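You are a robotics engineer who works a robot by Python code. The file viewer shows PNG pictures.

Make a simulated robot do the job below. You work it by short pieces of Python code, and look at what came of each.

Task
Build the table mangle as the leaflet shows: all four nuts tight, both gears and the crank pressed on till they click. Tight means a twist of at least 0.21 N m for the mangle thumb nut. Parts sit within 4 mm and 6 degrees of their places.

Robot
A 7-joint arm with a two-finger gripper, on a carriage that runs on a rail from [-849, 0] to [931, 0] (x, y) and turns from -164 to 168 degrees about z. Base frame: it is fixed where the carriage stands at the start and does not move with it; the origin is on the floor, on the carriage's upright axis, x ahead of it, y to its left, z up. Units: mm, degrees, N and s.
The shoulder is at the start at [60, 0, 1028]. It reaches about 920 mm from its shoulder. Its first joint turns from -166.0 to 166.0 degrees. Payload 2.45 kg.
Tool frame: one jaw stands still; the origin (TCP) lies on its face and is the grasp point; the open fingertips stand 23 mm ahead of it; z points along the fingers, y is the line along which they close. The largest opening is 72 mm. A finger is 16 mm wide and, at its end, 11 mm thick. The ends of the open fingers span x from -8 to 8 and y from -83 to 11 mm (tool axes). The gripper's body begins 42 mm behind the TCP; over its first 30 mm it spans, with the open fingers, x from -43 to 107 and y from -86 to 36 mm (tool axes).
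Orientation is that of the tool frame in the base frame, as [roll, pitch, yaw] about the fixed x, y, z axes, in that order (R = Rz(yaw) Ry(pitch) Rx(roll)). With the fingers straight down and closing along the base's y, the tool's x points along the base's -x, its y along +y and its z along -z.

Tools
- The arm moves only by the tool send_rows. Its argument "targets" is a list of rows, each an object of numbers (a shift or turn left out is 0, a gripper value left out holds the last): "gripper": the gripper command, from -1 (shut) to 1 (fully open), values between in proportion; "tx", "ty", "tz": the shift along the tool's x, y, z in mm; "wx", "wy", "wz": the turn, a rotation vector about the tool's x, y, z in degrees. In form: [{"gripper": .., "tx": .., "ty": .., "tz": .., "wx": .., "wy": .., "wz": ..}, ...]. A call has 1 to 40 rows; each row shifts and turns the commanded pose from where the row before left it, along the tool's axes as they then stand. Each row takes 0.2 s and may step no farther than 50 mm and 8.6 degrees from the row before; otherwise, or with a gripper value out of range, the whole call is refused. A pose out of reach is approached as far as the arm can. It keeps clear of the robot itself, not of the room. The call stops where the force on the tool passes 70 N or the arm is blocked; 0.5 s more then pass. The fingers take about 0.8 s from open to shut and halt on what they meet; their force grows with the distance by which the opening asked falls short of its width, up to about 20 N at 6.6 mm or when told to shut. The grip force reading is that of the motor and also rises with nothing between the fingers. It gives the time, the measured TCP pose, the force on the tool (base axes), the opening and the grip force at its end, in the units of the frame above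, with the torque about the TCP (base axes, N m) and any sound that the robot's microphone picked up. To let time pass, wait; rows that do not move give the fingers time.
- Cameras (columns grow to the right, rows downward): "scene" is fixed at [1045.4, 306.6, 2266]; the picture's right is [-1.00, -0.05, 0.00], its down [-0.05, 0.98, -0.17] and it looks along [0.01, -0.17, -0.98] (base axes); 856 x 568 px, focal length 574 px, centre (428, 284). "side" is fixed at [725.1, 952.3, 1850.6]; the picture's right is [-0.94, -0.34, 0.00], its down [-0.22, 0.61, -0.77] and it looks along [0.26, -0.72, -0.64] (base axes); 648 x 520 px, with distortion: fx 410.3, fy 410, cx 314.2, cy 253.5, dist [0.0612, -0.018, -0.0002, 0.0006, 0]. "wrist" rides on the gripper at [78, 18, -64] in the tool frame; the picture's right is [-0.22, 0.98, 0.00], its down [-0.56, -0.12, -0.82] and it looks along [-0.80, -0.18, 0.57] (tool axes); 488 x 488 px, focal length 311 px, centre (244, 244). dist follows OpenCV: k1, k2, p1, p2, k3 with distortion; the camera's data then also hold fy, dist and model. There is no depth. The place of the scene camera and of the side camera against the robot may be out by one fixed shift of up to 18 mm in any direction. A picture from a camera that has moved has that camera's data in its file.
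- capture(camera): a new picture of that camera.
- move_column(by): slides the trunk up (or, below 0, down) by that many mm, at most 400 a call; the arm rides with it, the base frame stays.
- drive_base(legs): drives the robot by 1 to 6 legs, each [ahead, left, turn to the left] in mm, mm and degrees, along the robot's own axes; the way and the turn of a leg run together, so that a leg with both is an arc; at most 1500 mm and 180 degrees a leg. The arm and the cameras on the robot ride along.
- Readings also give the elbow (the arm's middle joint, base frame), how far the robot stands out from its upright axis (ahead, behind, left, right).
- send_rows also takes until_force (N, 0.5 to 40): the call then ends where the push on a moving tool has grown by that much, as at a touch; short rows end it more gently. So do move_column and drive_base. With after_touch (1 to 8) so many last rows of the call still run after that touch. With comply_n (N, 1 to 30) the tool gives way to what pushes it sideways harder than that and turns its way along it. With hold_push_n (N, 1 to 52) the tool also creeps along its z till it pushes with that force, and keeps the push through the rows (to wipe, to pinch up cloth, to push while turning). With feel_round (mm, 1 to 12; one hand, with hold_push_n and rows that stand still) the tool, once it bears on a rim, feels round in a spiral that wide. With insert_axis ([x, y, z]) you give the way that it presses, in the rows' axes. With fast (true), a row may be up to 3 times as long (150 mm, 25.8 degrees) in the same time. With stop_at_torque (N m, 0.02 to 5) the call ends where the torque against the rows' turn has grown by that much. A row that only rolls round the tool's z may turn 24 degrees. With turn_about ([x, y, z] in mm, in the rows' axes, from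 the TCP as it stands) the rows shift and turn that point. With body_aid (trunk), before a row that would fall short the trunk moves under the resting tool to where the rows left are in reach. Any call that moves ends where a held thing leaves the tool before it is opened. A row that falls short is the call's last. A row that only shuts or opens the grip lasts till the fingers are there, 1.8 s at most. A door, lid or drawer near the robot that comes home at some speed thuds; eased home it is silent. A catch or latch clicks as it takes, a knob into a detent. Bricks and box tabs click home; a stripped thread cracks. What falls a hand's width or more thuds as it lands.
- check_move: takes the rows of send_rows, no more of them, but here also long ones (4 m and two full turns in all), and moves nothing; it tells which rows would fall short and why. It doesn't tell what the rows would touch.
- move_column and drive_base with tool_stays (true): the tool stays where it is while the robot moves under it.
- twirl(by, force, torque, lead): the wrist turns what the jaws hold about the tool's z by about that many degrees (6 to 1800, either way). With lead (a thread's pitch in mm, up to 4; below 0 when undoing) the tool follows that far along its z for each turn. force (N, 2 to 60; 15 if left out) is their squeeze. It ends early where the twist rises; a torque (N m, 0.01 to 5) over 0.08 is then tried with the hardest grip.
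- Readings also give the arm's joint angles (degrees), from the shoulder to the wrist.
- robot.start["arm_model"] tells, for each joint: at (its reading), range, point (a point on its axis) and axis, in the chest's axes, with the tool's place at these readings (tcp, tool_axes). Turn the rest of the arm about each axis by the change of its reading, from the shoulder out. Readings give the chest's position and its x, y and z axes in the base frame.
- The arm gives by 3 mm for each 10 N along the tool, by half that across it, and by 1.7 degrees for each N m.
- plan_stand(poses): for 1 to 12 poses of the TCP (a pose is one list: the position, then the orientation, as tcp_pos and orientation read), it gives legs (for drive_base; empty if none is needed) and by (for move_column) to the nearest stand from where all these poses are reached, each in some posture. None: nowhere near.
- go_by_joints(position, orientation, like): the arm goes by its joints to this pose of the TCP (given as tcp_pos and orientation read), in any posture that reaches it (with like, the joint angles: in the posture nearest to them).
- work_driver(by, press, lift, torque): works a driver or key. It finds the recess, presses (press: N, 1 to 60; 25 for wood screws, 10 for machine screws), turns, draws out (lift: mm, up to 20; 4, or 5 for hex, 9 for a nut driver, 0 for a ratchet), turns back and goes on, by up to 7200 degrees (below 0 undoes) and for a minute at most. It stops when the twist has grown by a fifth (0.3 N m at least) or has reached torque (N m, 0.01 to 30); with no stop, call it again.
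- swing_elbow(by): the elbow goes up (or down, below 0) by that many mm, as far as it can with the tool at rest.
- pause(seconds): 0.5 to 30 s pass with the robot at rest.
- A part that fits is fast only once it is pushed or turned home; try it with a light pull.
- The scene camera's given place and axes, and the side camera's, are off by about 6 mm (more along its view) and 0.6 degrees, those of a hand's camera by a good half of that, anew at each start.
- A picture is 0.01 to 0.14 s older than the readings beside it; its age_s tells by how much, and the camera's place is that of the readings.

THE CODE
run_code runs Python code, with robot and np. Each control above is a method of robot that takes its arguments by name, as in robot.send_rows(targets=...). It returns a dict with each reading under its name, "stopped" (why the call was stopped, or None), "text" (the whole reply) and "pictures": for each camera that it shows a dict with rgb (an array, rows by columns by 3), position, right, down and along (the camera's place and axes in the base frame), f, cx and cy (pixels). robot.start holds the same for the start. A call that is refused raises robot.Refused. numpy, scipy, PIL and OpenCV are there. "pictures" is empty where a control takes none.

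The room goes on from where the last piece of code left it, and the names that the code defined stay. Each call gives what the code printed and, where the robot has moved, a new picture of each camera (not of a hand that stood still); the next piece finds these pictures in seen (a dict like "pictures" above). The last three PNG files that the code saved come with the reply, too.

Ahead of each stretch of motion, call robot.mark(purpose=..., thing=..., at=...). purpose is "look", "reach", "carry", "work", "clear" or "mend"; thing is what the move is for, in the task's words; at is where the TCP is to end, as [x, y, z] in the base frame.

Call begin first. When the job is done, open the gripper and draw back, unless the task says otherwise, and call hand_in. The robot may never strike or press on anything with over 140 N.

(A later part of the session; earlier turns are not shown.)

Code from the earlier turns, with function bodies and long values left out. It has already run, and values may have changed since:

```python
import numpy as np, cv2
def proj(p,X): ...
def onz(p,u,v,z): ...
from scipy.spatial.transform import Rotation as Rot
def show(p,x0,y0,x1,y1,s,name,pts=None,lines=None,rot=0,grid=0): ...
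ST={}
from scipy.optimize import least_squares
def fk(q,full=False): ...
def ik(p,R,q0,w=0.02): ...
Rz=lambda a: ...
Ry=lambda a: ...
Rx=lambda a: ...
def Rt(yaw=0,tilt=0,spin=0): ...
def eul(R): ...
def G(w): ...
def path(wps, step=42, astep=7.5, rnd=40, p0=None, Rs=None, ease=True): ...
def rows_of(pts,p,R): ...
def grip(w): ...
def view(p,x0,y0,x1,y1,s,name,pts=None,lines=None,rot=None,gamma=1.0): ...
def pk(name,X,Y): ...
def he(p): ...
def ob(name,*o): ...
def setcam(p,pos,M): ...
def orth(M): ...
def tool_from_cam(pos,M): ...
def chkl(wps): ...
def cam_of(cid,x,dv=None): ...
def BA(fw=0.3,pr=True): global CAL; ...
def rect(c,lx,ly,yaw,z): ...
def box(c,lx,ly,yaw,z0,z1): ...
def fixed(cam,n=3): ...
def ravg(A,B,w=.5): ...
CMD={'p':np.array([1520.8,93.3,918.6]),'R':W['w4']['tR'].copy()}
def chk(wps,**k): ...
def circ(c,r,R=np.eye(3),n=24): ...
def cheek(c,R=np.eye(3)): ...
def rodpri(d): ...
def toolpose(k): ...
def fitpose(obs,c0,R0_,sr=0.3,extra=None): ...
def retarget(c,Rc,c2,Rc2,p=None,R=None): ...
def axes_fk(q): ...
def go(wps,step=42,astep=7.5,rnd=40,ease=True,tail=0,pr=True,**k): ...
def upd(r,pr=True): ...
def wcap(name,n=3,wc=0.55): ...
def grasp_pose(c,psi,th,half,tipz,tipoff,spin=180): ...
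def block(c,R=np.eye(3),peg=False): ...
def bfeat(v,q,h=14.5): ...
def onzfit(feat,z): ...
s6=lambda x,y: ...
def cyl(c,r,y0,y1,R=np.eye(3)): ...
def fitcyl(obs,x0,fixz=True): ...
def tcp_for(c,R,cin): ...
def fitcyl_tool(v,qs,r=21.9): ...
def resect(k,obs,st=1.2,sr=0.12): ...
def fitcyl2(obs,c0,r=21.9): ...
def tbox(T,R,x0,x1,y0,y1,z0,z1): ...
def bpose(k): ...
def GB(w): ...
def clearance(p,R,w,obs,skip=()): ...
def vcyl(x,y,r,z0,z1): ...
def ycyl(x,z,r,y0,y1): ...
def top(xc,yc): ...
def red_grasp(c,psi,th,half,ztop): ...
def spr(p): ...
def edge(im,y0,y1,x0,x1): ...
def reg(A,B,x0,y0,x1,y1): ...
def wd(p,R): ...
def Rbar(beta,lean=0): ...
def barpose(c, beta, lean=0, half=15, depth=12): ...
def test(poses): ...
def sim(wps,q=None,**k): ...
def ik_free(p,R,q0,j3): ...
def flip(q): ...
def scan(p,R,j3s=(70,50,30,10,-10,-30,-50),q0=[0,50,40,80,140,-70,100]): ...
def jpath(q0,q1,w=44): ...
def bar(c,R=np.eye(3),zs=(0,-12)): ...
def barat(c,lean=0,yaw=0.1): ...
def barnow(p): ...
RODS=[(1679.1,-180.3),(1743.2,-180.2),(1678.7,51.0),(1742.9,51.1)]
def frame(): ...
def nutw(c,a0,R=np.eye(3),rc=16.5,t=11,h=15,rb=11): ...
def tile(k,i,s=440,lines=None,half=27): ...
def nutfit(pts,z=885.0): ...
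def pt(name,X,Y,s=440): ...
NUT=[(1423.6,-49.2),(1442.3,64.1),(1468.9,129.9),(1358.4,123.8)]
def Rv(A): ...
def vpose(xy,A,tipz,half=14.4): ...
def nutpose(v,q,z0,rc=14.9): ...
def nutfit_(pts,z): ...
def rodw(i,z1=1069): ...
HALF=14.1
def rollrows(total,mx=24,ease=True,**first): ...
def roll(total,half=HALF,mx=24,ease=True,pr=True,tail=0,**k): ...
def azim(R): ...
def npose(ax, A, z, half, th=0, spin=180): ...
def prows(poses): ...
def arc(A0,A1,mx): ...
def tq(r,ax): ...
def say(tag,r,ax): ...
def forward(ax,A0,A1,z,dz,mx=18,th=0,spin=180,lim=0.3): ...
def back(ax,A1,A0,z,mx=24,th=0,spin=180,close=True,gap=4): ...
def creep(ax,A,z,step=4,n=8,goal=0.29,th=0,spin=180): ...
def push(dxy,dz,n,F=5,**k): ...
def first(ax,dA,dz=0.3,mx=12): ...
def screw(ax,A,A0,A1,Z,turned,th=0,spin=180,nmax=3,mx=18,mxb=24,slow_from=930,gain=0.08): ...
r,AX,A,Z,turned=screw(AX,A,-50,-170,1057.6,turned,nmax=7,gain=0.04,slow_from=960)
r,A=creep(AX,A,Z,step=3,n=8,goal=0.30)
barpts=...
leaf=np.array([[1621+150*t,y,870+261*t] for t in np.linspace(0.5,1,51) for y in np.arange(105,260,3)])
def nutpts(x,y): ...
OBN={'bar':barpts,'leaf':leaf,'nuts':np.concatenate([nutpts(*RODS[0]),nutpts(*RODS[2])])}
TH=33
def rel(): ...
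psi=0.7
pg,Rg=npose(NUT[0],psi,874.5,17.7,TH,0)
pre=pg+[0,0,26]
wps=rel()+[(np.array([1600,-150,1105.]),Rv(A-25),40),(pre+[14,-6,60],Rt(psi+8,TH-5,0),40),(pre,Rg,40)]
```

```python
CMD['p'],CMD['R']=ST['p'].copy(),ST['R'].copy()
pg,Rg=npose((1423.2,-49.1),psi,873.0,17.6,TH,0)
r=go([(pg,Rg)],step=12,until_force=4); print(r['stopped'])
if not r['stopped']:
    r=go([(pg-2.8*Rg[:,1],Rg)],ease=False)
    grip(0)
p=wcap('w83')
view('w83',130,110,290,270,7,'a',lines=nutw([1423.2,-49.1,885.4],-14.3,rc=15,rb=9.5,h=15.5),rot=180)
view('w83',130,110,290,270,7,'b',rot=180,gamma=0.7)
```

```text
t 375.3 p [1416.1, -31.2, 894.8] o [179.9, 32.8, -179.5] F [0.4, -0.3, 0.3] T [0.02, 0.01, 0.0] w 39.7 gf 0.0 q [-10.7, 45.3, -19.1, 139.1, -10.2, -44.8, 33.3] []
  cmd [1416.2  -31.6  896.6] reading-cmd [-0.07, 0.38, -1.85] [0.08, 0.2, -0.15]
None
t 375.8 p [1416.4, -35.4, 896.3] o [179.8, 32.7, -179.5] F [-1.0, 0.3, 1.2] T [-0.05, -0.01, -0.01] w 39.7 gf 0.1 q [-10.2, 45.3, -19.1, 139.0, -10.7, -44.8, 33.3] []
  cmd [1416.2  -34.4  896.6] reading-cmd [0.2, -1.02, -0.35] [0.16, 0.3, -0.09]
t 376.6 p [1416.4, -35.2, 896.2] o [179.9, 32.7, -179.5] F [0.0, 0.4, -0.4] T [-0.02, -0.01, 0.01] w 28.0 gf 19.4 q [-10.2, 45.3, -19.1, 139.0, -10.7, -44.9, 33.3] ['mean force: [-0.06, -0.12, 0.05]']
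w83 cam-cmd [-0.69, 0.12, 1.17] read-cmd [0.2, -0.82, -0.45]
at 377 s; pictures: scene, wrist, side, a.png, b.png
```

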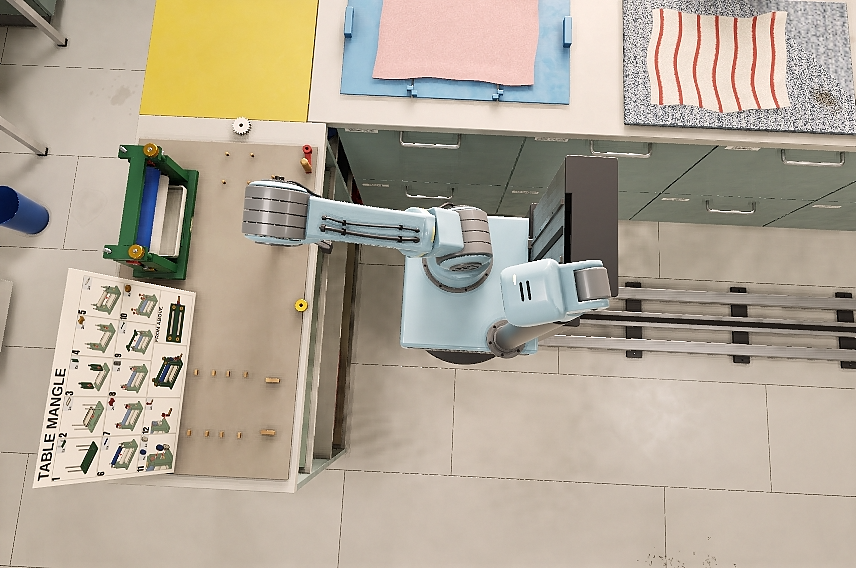

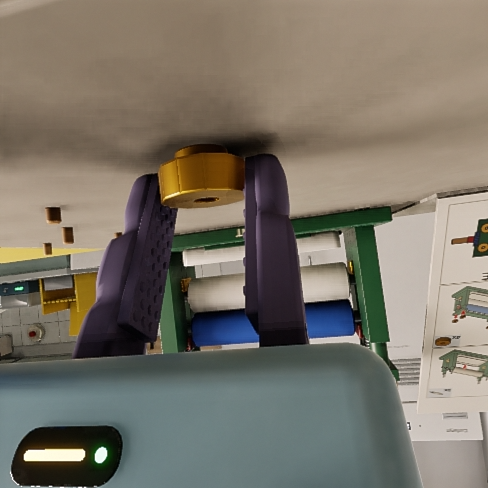

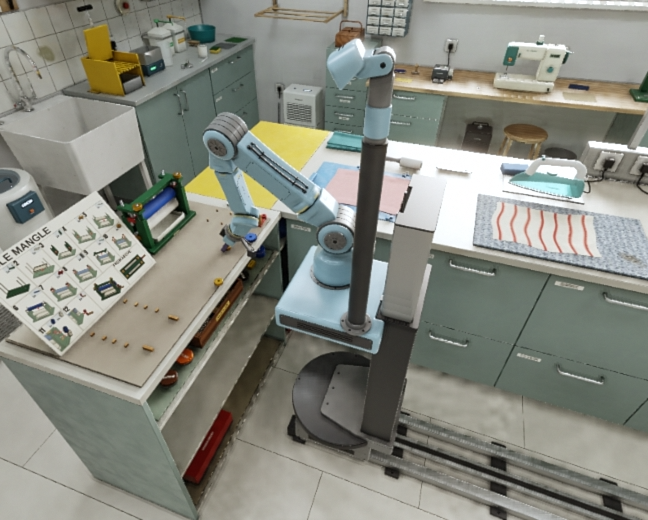

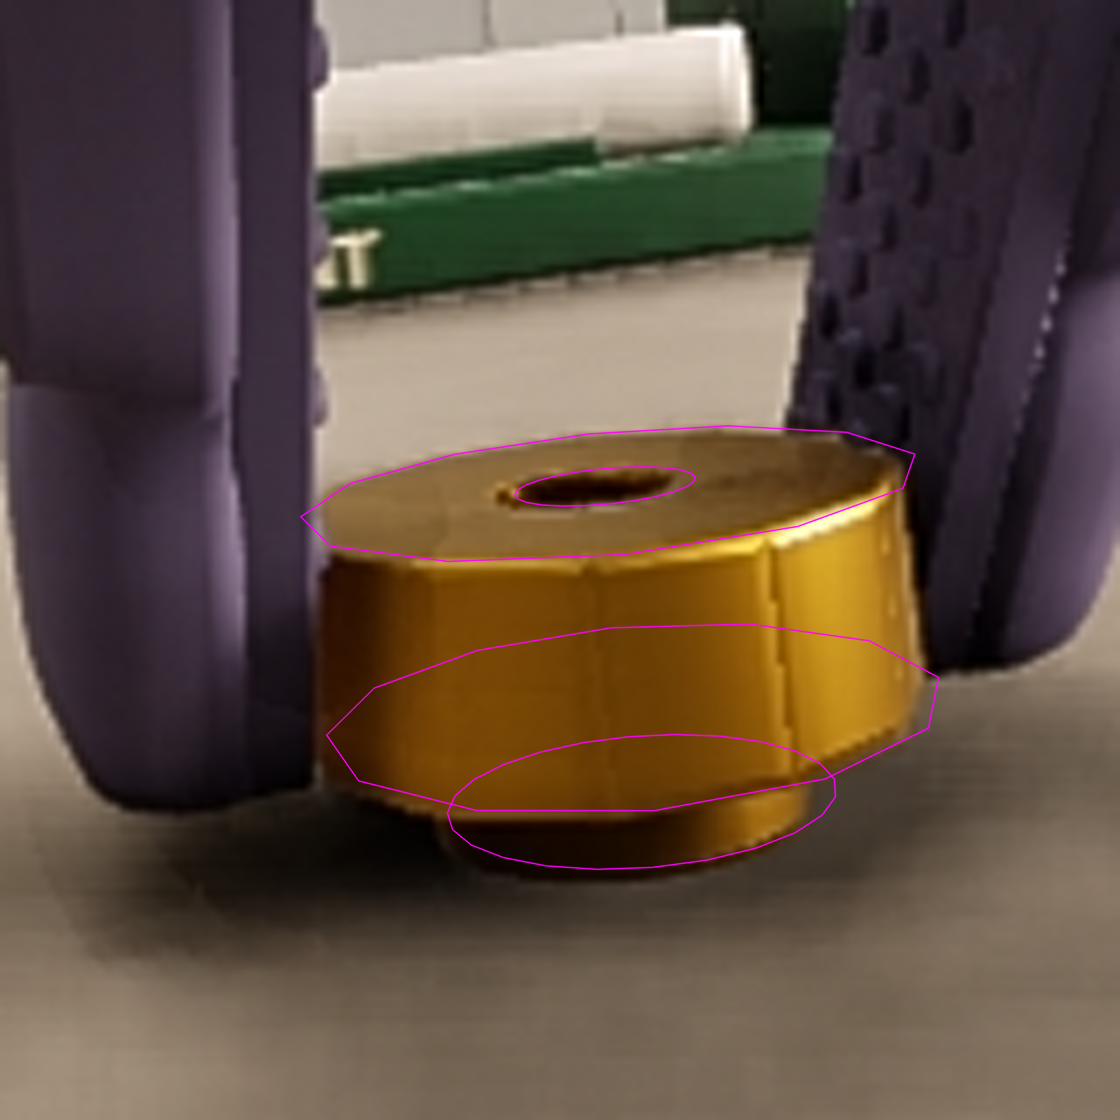

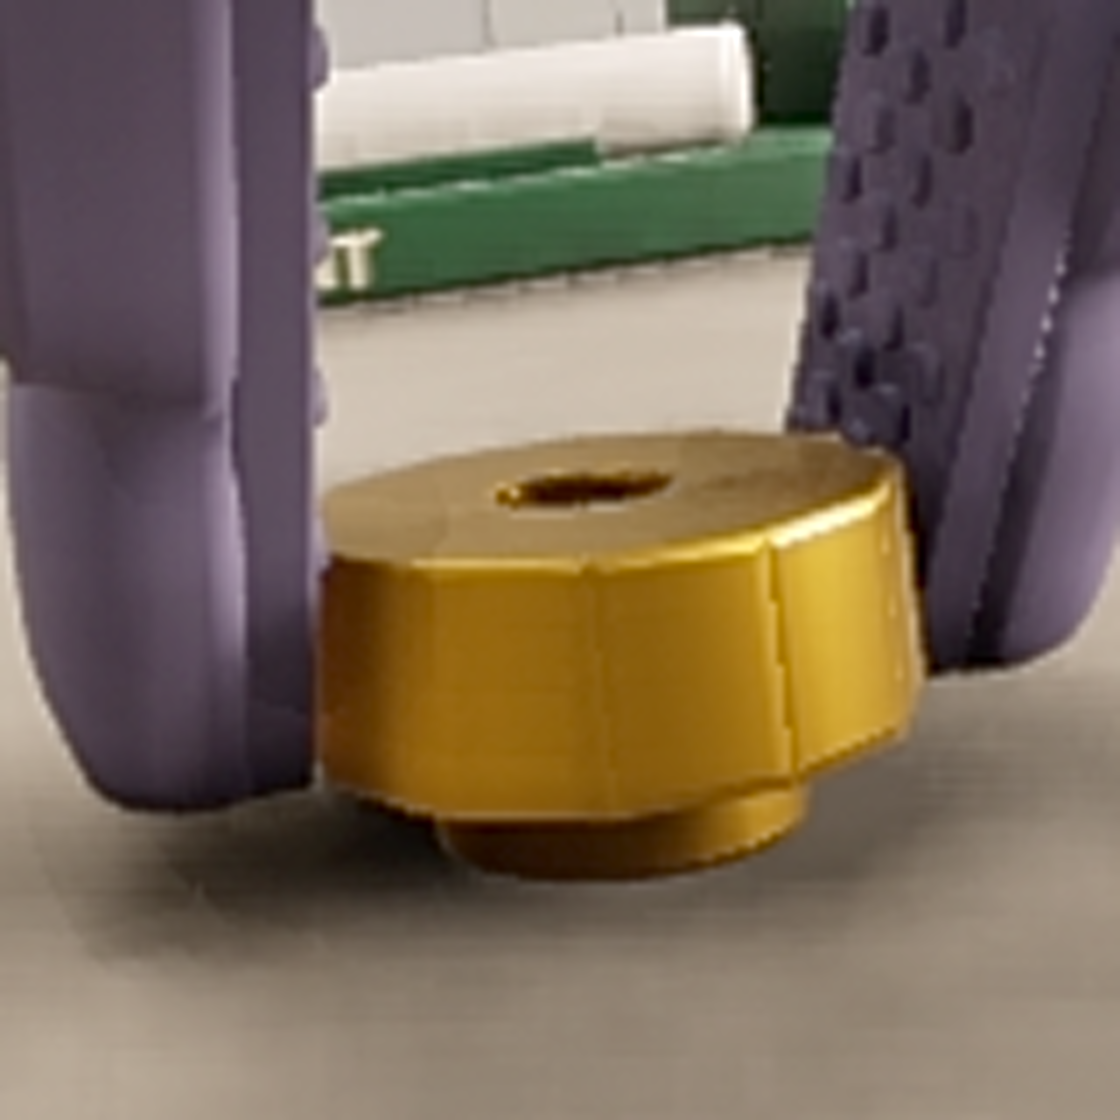

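```python
def nfeat(v,top,bot,az0,hole=None):
    f=[]
    for k,(a,b) in enumerate(zip(top,bot)):
        t=np.radians(az0+30*k); X=15*np.array([np.cos(t),np.sin(t),0])
        if a: f.append((pk(v,*a),X))
        if b: f.append((pk(v,*b),X-[0,0,11]))
    if hole: f.append((pk(v,*hole),np.zeros(3)))
    return f
def fit4(f,c0):
    def g(z):
        R=Rz(z[3])@Rot.from_rotvec(np.radians([z[4],z[5],0])).as_matrix()
        return np.r_[np.concatenate([(proj(p_,c0+z[:3]+R@X)-[u,v])/.4 for (p_,u,v),X in f]),z[4:6]/0.7]
    s=least_squares(g,np.zeros(6),loss='soft_l1'); print('res',np.round(s.fun[:-2]*.4,1).tolist(),'rot',np.round(s.x[3:],1)); return c0+s.x[:3]
c=fit4(nfeat('b',[(428,560),(591,564),(770,540),(890,497),None],[(436,818),(611,822),(791,778),(906,732),(925,678)],135.7,(585,490)),np.array([1423.2,-49.1,885.4]))
nin=p['tR'].T@(c-p['tp']); print(c,nin, 'nominal',Rg.T@(np.array([1423.2,-49.1,886])-npose((1423.2,-49.1),psi,873,HALF,TH,0)[0]))
PS=10; RN=Rt(PS,TH,0); pH=np.array([1742.6,-180.8,1070+7+16])-RN@nin; print(pH,wd(pH,RN))
wps=[(CMD['p']+[4,0,50],CMD['R']),(np.array([1630,-140,1118.]),Rt(8,TH,0)),(pH+[-4,0,7],RN),(pH,RN)]
chk(wps,rnd=25)
for pp,RR,w in path(wps,p0=CMD['p'],Rs=CMD['R'],rnd=25,step=25)[0][-8:]: print(np.round(pp+RR@nin),clearance(pp,RR,28,{k:OBN[k] for k in('bar','nuts')}))
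```

```text
res [2.0, -0.7, -0.8, 0.5, 0.1, 0.1, -0.9, 0.2, 0.2, 0.5, -0.4, -1.9, 1.0, 0.1, 0.1, -0.9, 0.1, -0.7, -0.2, 0.9] rot [-2.4  0.2 -1.5]
[1422.1  -47.9  885.9] [  1.  -13.4  12.3] nominal [  0.1 -14.1  12.6]
[1734.4 -168.6 1103.9] 691.6
13 every row is in reach
[1618. -143. 1091.] {'bar': ('mov', 49.0), 'nuts': ('mov', 37.4)}
[1636. -151. 1102.] {'bar': ('mov', 47.7), 'nuts': ('mov', 33.3)}
[1657. -158. 1106.] {'bar': ('mov', 44.1), 'nuts': ('mov', 27.3)}
[1679. -164. 1104.] {'bar': ('mov', 42.4), 'nuts': ('mov', 21.4)}
[1702. -170. 1103.] {'bar': ('fix', 40.8), 'nuts': ('mov', 27.0)}
[1724. -177. 1101.] {'bar': ('mov', 39.3), 'nuts': ('fix', 38.5)}
[1739. -181. 1099.] {'bar': ('mov', 36.9), 'nuts': ('fix', 48.4)}
[1743. -181. 1093.] {'bar': ('mov', 31.2), 'nuts': ('cam', 43.8)}
at 377 s; pictures: scene, wrist, side
```

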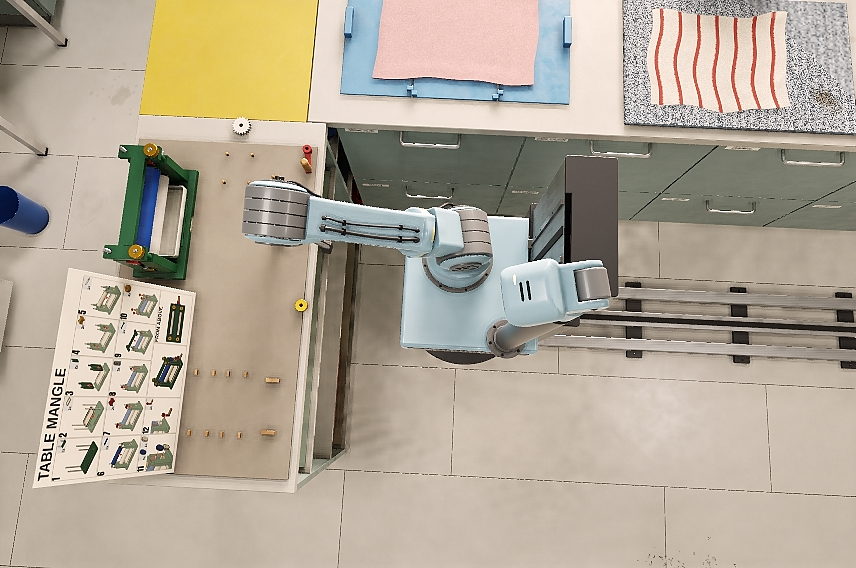

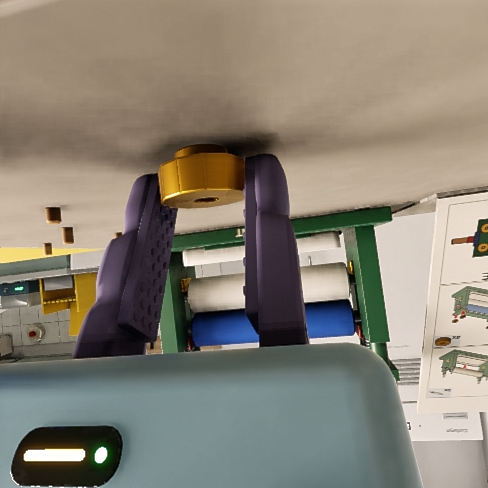

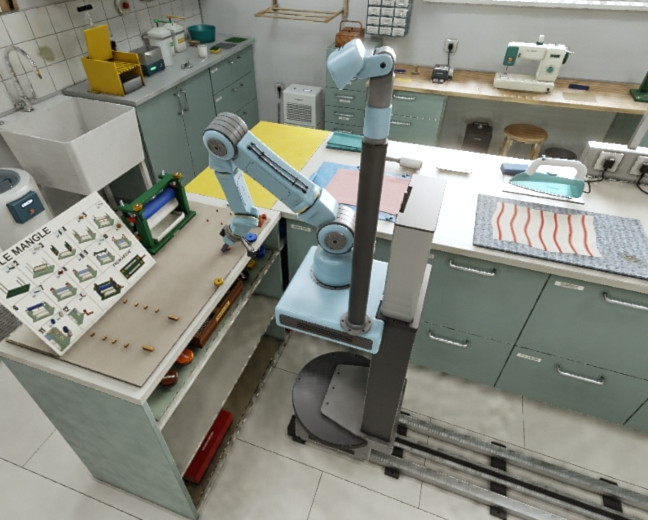

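```python
PS=30; RN=Rt(PS,TH,0); pH=np.array([1742.6,-180.8,1070+7+16])-RN@nin; print(pH,wd(pH,RN))
wps=[(CMD['p']+[4,0,50],CMD['R']),(np.array([1630,-145,1118.]),Rt(22,TH,0)),(pH+[-4,0,7],RN),(pH,RN)]
robot.mark(purpose='carry',thing='thumb nut',at=[float(v) for v in pH-[0,0,23]])
r=go(wps,rnd=25)
p=wcap('w84')
BARC=np.array([1710.6,-64.9,1049.])
view('w84',100,0,400,240,4,'a',lines=rodw(1,1070)+bar(BARC,zs=(0,))+nutw(p['tp']+p['tR']@nin,PS+13,rc=15,rb=9,h=16),rot=180,gamma=0.7)
view('w84',140,60,280,220,7,'b',rot=180,gamma=0.7)
```

```text
[1730.8 -172.1 1103.9] 709.6
t 381.1 p [1732.4, -173.4, 1103.3] o [-179.9, 32.8, -150.3] F [-0.1, 0.3, -0.2] T [0.02, -0.01, 0.0] w 27.7 gf 20.1 q [14.5, 59.4, -11.2, 42.3, -121.1, -71.4, 137.2] []
  cmd [1730.8 -172.1 1103.9] reading-cmd [1.64, -1.26, -0.57] [-0.17, 0.13, -0.35]
w84 cam-cmd [0.37, 1.35, -0.73] read-cmd [1.64, -1.26, -0.57]
at 381 s; pictures: scene, wrist, side, a.png, b.png
```

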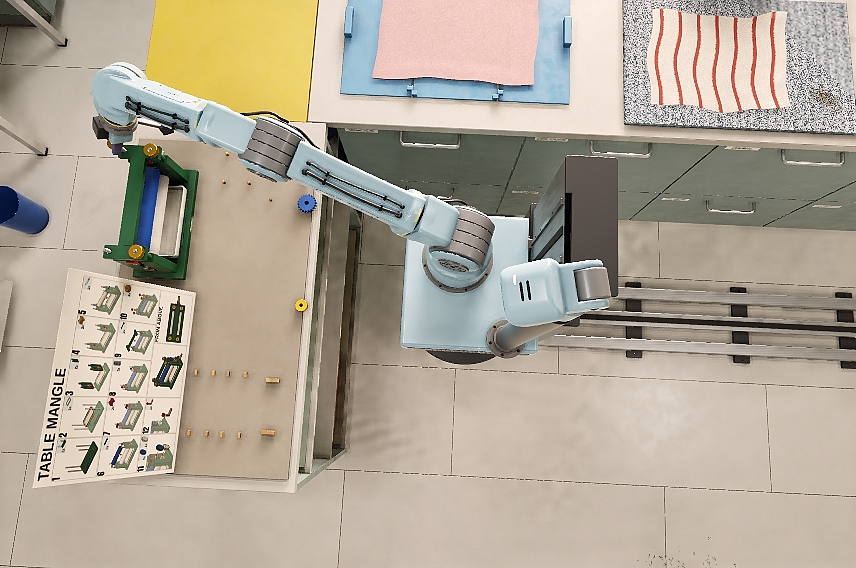

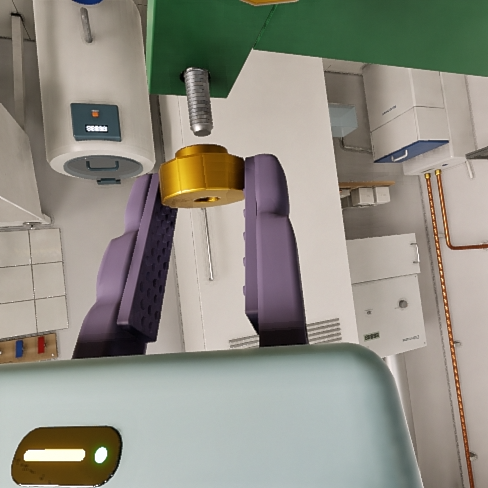

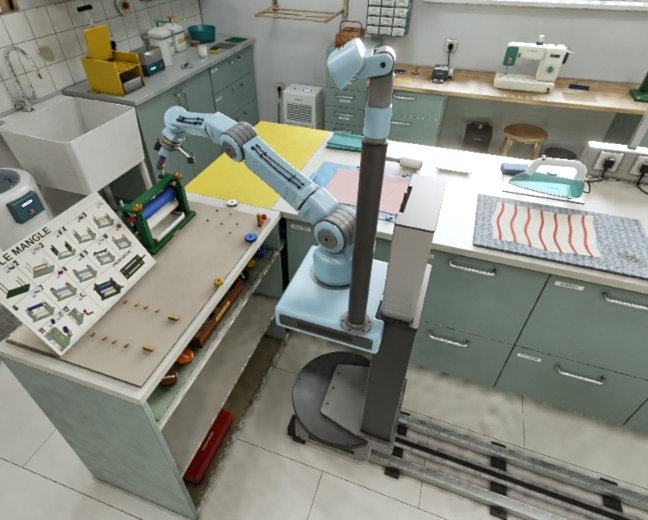

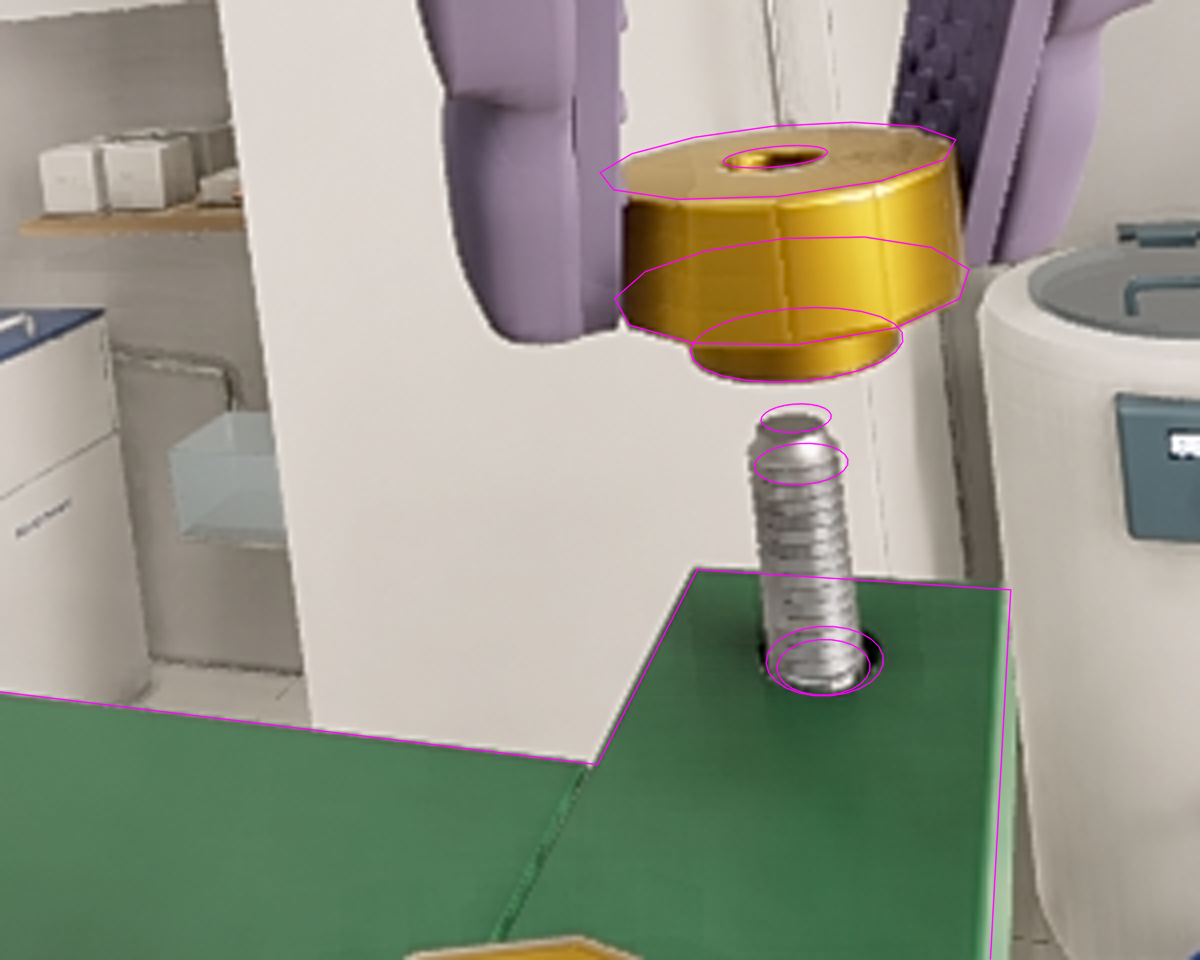

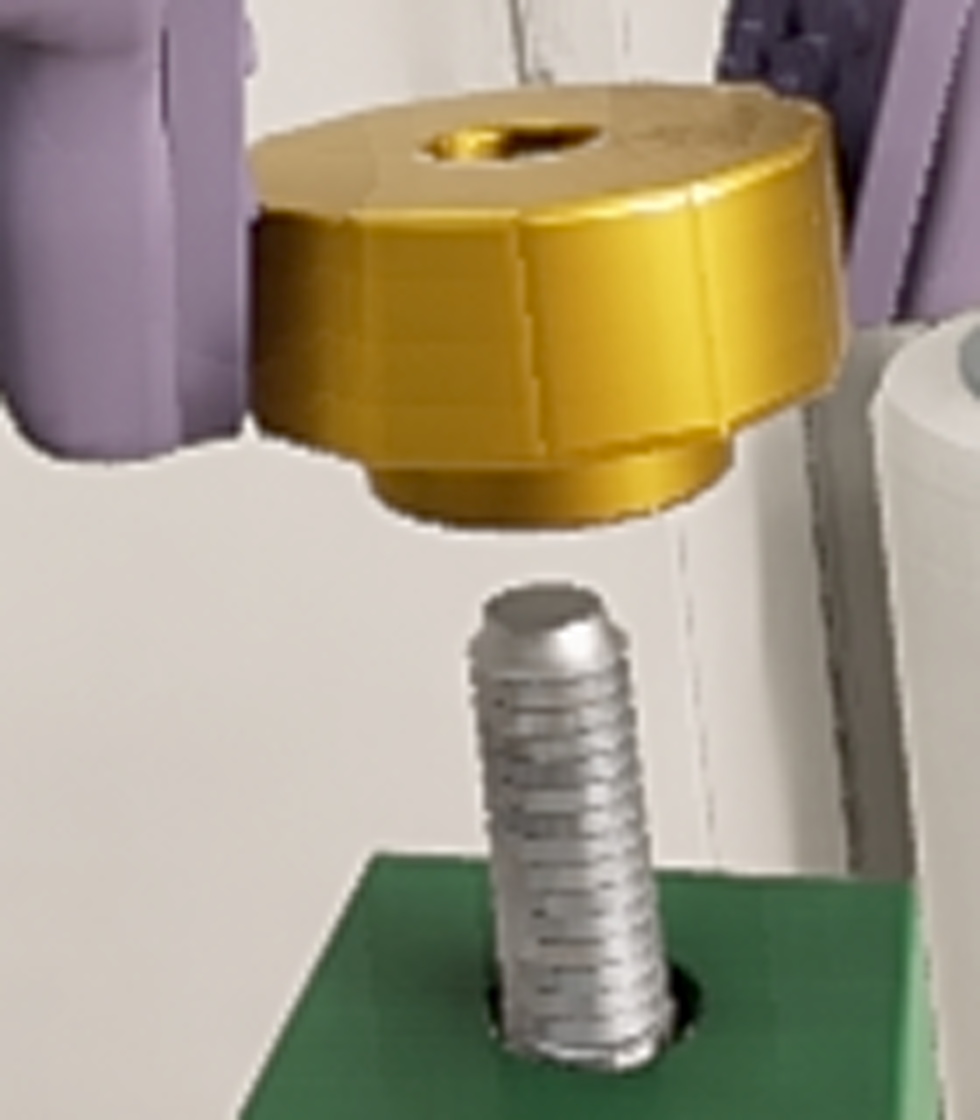

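```python
feat=[(pk('b',374,853),(45,15,0)),(pk('b',918,882),(45,-15,0)),(pk('a',594,768),(16,15,0)),(pk('b',596,1003),(32,0,0))]
cb,Rb=fitpose(feat,BARC+[0,-115.6,0],np.eye(3),sr=0.15); print(np.round(cb,2),np.round(eul(Rb),2),'hole',np.round(cb+Rb@[32,0,0],2))
print('nut',p['tp']+p['tR']@nin,'rod top',onz(*pk('b',543,604),cb[2]+20.2), 'cam',p['position'])
ax=np.array([1742.6,-180.8])
for j3 in (0,-30,-60,-90):
    print('J3',j3)
    q=np.array(ST['r']['joint angles'],float)
    for ps in (38,15,-10,-30,-52):
        q,e=ik_free(*npose(ax,ps,1055,HALF,TH,0),q,j3); print('   ',ps,np.round(q).astype(int).tolist(),np.round(fk(q,True)[2][3]).astype(int).tolist())
seq=[npose(ax,30,1057,HALF,TH,0)]+[npose(ax,a,1056,HALF,TH,0) for a in list(arc(30,-52,8))+list(arc(-52,38,8))+list(arc(38,-52,8))]
print(robot.check_move(targets=prows(seq)[0][:40])['text'])
```

```text
res px [0.0, 0.2, -0.3, -0.5, 0.1, 1.9, 0.2, -0.6]
[1710.8 -180.1 1049.1] [-0.1 -0.1  0.1] hole [1742.8 -180.1 1049.2]
nut [1743.  -180.9 1092.7] rod top [1743.2 -179.6 1069.3] cam [1640.8 -204.9 1113.3]
J3 0
    38 [19, 62, 0, 40, -128, -73, 132] [1344, -126, 1262]
    15 [16, 56, 0, 54, -142, -52, 148] [1332, -103, 1302]
    -10 [12, 54, 0, 57, -167, -42, -174] [1333, -79, 1312]
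    -30 [9, 56, 0, 52, 176, -48, -138] [1343, -62, 1299]
    -52 [7, 63, 0, 38, 171, -67, -106] [1366, -48, 1256]
J3 -30
    38 [10, 64, -30, 40, -97, -83, 127] [1359, -89, 1253]
    15 [5, 59, -30, 54, -108, -61, 138] [1350, -51, 1290]
    -10 [0, 57, -30, 57, -128, -47, 168] [1348, -22, 1299]
    -30 [-2, 59, -30, 52, -147, -48, -156] [1355, -8, 1287]
    -52 [-2, 65, -30, 38, -157, -65, -119] [1372, -11, 1247]
J3 -60
    38 [4, 70, -60, 40, -64, -96, 129] [1375, -60, 1224]
    15 [-4, 66, -60, 54, -75, -77, 138] [1371, -7, 1251]
    -10 [-10, 65, -60, 57, -92, -62, 161] [1367, 27, 1258]
    -30 [-11, 67, -60, 52, -109, -58, -169] [1370, 36, 1248]
    -52 [-8, 71, -60, 38, -123, -70, -129] [1380, 18, 1220]
J3 -90
    38 [1, 79, -90, 40, -28, -111, 139] [1387, -49, 1181]
    15 [-8, 79, -90, 54, -41, -97, 147] [1389, 13, 1187]
    -10 [-13, 78, -90, 57, -57, -82, 167] [1385, 50, 1189]
    -30 [-14, 79, -90, 52, -72, -76, -169] [1385, 57, 1186]
    -52 [-10, 80, -90, 38, -87, -80, -132] [1389, 30, 1180]
would fall short: row 9, 10, 11, 12, 13, 24, 25, 37, 38, 39 (row 9: joint 7 at its end (1 is at the shoulder); short by 2.0 mm and 7.0 degrees; another posture of the arm reaches the last pose; with body_aid the robot looks for a place from which the rows are in reach)
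at 381 s; pictures: scene, wrist, side
```

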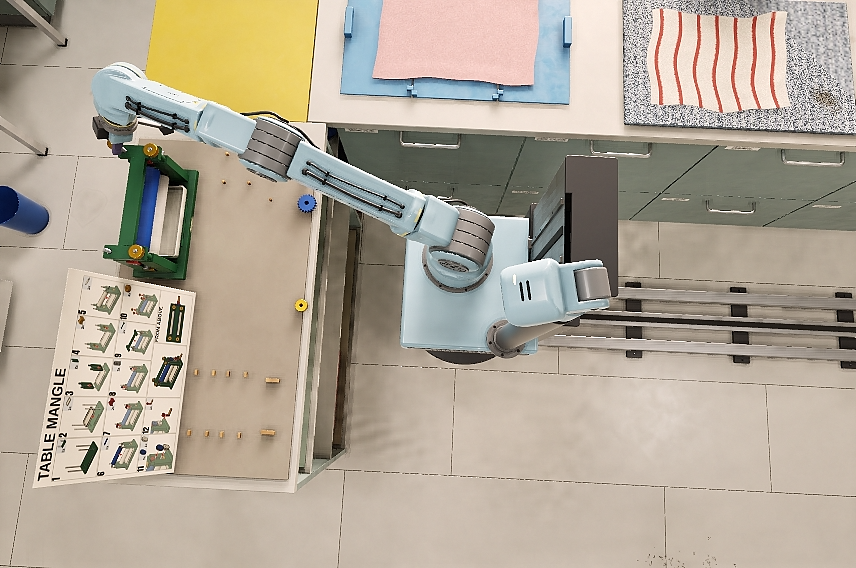

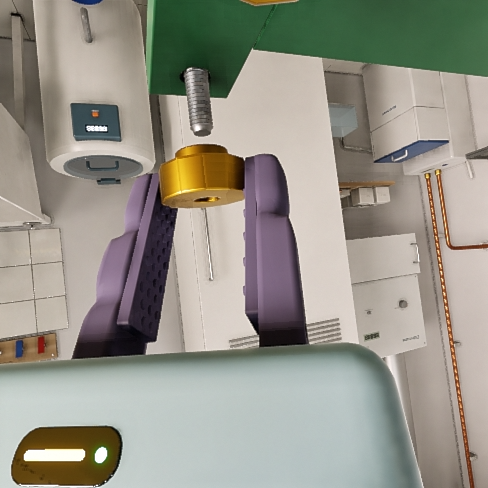

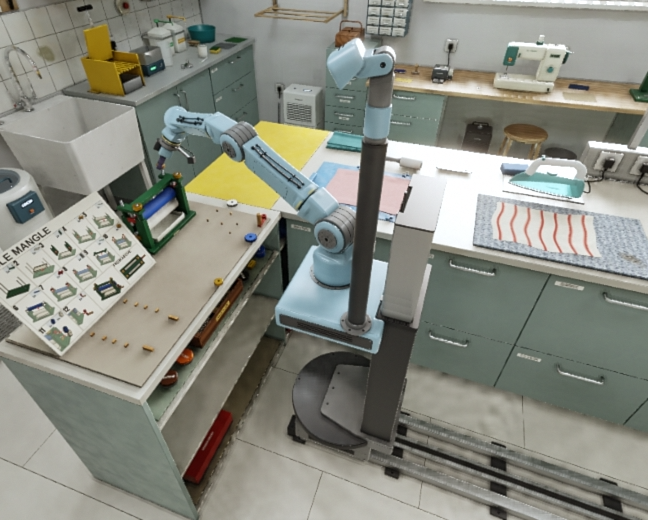

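```python
p1=CMD['p']+[-0.25,1.1,-4]; p2=p1+[0,0,-22]
r=go([(p1,RN),(p2,RN)],step=4.5,rnd=0,until_force=6)
print(r['stopped'],'nut top',CMD['p']+RN@nin, ST['p']+RN@nin)
p=wcap('w85')
view('w85',140,90,300,250,7,'b',rot=180,gamma=0.7,lines=rodw(1,1069.3))
```

```text
t 383.0 p [1730.1, -171.3, 1079.9] o [-179.8, 32.9, -150.2] F [1.3, 0.0, 3.8] T [0.04, -0.01, 0.02] w 27.2 gf 20.3 q [14.1, 59.9, -11.6, 45.6, -120.5, -67.7, 133.3] []
  cmd [1730.5 -171.  1077.9] reading-cmd [-0.41, -0.26, 2.03] [-0.2, 0.0, -0.31]
None nut top [1742.3 -179.7 1067. ] [1741.9 -180.  1069. ]
w85 cam-cmd [0.56, 0.24, 2.85] read-cmd [-0.41, -0.26, 2.03]
at 383 s; pictures: scene, wrist, side, b.png
```

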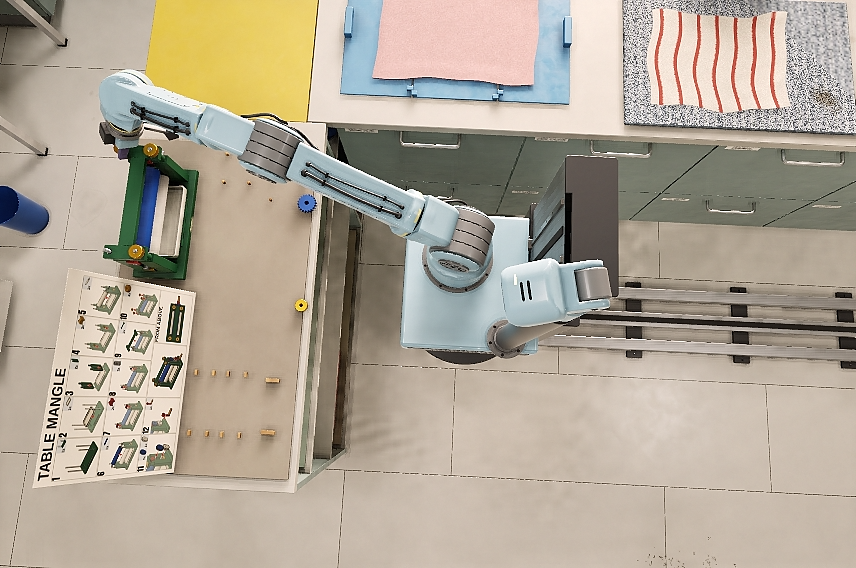

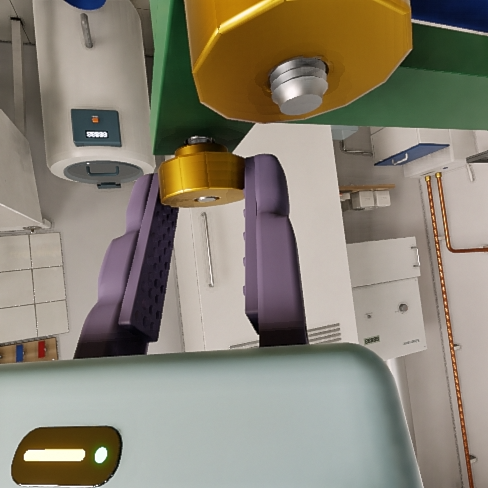

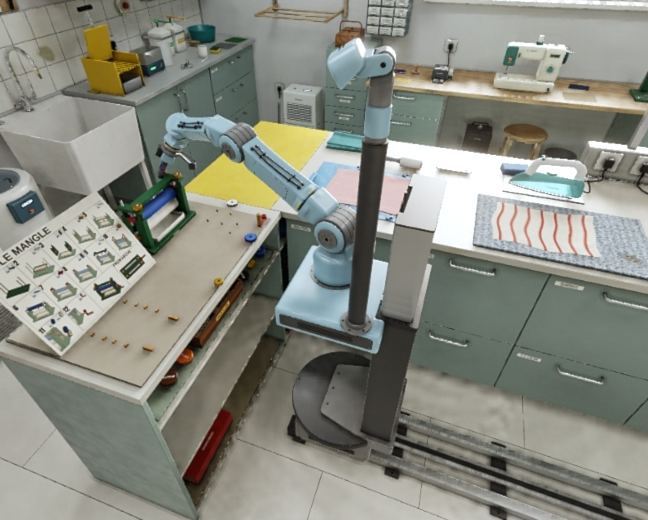

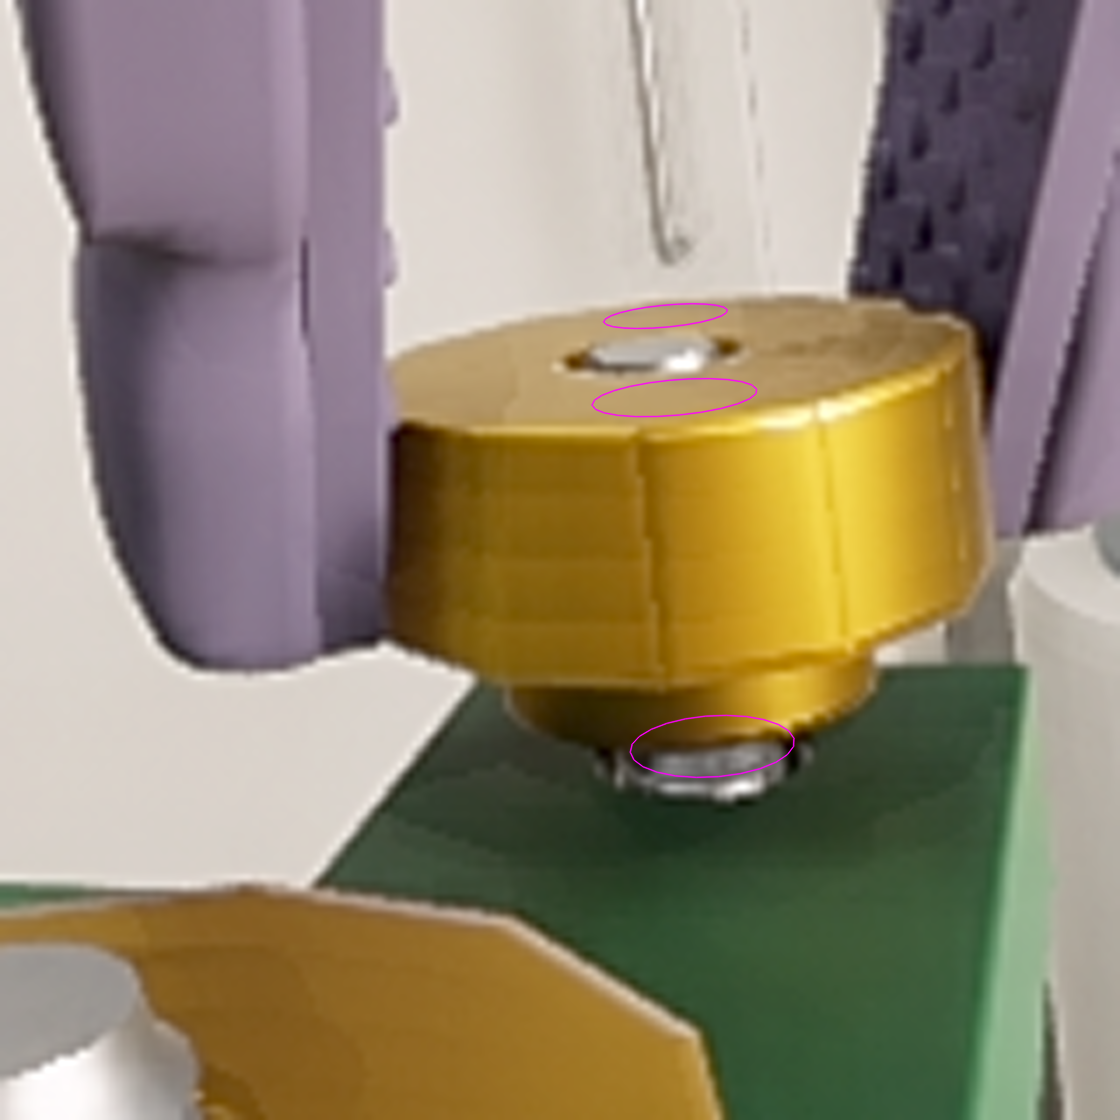

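```python
AX=(CMD['p']+RN@(nin+[0,-0.7,0]))[:2]; print(AX)
robot.mark(purpose='work',thing='thumb nut',at=[float(v) for v in npose(AX,7,1055,HALF,TH,0)[0]])
r=first(AX,-23,dz=0,mx=8)
robot.mark(purpose='mend',thing='thumb nut',at=[float(v) for v in npose(AX,37,1056,HALF,TH,0)[0]])
grip(38)
up=npose(AX-[25,0],7,1110,18,TH,0)
r=go([npose(AX,7,1057,18,TH,0),npose(AX,7,1078,18,TH,0),up],step=25,rnd=8)
tgt=npose(AX-[10,0],30,1100,18,TH,0)
qa=np.array(ST['r']['joint angles']); qb,e=ik_free(*tgt,flip(qa),5); print(qa,qb,e)
OBX={'bar':barpts,'nuts':np.concatenate([OBN['nuts'],nutpts(*RODS[1])+[0,0,4]])}
for t in np.linspace(0,1,9):
    p_,R_=fk(qa+(qb-qa)*t); print(np.round(p_),np.round(R_[:,2],2),clearance(p_,R_,38,OBX))
```

```text
[1742.7 -180.3]
first t 384.1 A -172.7 F [-1.7, -0.9, 3.7] Tz -0.03 Tax -0.001 w 27.2 gf 20.1 e [-0.9, -0.7, 1.9] q [7, 56, -20, 55, -125, -52, 149]  []
t 385.0 p [1736.1, -166.9, 1080.0] o [-179.7, 32.9, -172.8] F [0.5, 0.4, -0.5] T [0.02, 0.01, -0.02] w 38.2 gf 0.1 q [6.7, 56.5, -20.2, 54.5, -125.0, -52.3, 149.5] ['mean force: [-0.08, -0.6, 0.24]']
t 386.5 p [1709.0, -162.7, 1133.2] o [-179.8, 33.1, -172.7] F [-0.5, -0.1, 0.4] T [0.06, -0.01, 0.02] w 38.2 gf 0.1 q [5.2, 49.1, -21.8, 60.9, -124.9, -54.3, 149.5] []
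  cmd [1708.7 -163.3 1133.6] reading-cmd [0.26, 0.57, -0.45] [-0.15, -0.12, 0.19]
[   5.2   49.1  -21.8   60.9 -124.9  -54.3  149.5] [ 20.1  54.9   5.   47.7   5.8  66.7 -76.2] 2.4893290524541913e-11
[1709. -163. 1133.] [ 0.5  0.1 -0.8] {'bar': ('fix', 60.2), 'nuts': ('mov', 43.4)}
[1759. -161. 1171.] [ 0.8  0.1 -0.6] {'bar': ('cam', 67.1), 'nuts': ('cam', 50.3)}
[1787. -185. 1208.] [ 0.9 -0.  -0.4] {'bar': ('cam', 73.6), 'nuts': ('cam', 54.5)}
[1793. -225. 1226.] [ 0.9 -0.2 -0.3] {'bar': ('cam', 83.6), 'nuts': ('cam', 68.2)}
[1782. -264. 1218.] [ 0.9 -0.4 -0.3] {'bar': ('cam', 91.4), 'nuts': ('cam', 79.3)}
[1763. -283. 1187.] [ 0.7 -0.5 -0.5] {'bar': ('cam', 86.5), 'nuts': ('cam', 76.8)}
[1742. -271. 1148.] [ 0.6 -0.4 -0.7] {'bar': ('cam', 79.0), 'nuts': ('cam', 71.3)}
[1727. -229. 1121.] [ 0.5 -0.1 -0.8] {'bar': ('fix', 51.7), 'nuts': ('fix', 37.4)}
[1718. -168. 1124.] [ 0.5  0.3 -0.8] {'bar': ('fix', 51.0), 'nuts': ('mov', 29.5)}
at 386 s; pictures: scene, wrist, side
```

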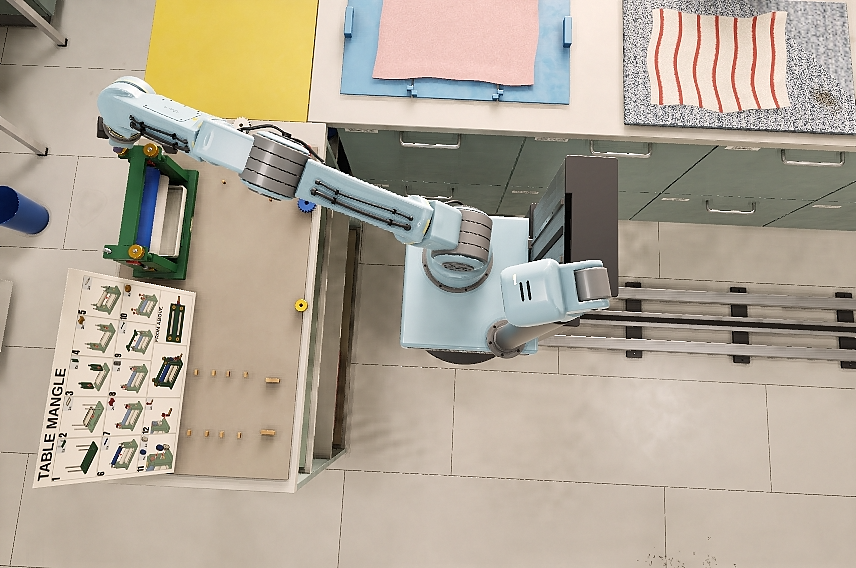

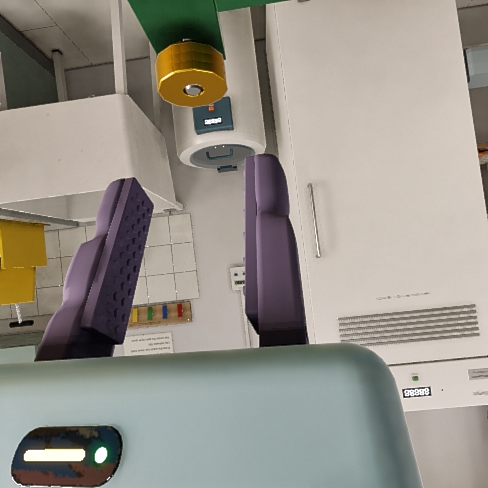

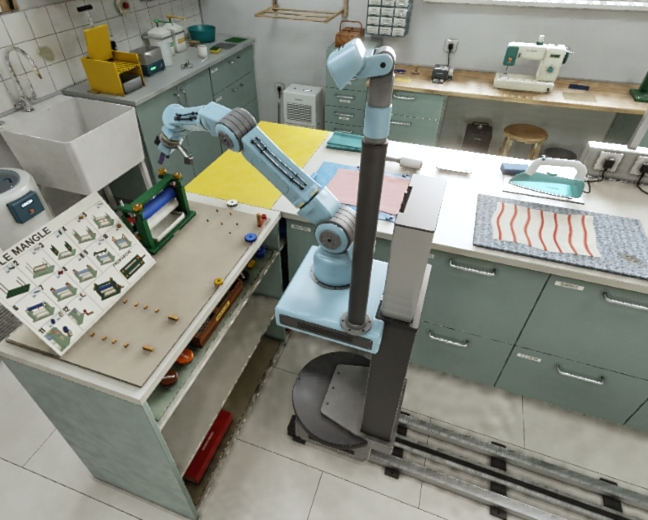

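```python
r=robot.go_by_joints(position=[float(v) for v in tgt[0]],orientation=[float(v) for v in eul(tgt[1])],like=[float(v) for v in qb]); upd(r)
CMD['p'],CMD['R']=tgt[0].copy(),tgt[1].copy(); print(np.round(ST['p']-CMD['p'],1))
seq=[npose(AX,37,1075,18,TH,0),npose(AX,37,1056,HALF,TH,0)]+[npose(AX,a,1056,HALF,TH,0) for a in arc(37,-53,8)]+[npose(AX,a,1056,18.1,TH,0) for a in [-53]+list(arc(-53,37,8))]
print(robot.check_move(targets=prows(seq)[0][:40])['text'])
q=np.array(ST['r']['joint angles'])
for s_ in seq[::3]:
    q,e=ik(*s_,q); print(np.round(q).astype(int).tolist(),round(e,1))
p=wcap('w86')
view('w86',100,0,340,200,5,'b',rot=180,gamma=0.7,lines=nutw([*AX,1069],7+13,rc=15,rb=9,h=16))
```

```text
t 392.9 p [1718.0, -167.3, 1123.9] o [-179.8, 32.8, -150.0] F [0.4, -0.6, 0.1] T [-0.01, -0.01, -0.01] w 38.2 gf 0.1 q [20.4, 55.1, 5.7, 47.3, 4.9, 66.8, -75.8] []
[0.2 0.8 0.3]
every row is in reach
[21, 61, 8, 40, 3, 73, -84] 0.0
[19, 58, 4, 49, 8, 59, -71] 0.0
[11, 55, -8, 56, 13, 46, -44] 0.0
[1, 57, -25, 55, 12, 45, -16] 0.0
[-5, 64, -40, 46, 7, 57, 10] 0.0
[-4, 69, -46, 34, 3, 69, 21] 0.0
[-4, 61, -34, 49, 8, 51, 2] 0.0
[5, 55, -16, 56, 10, 44, -24] 0.0
[15, 55, -1, 55, 10, 49, -53] 0.0
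[21, 60, 7, 45, 5, 66, -80] 0.0
w86 cam-cmd [-0.27, 0.28, 1.14] read-cmd [0.2, 0.83, 0.25]
at 393 s; pictures: scene, wrist, side, b.png
```

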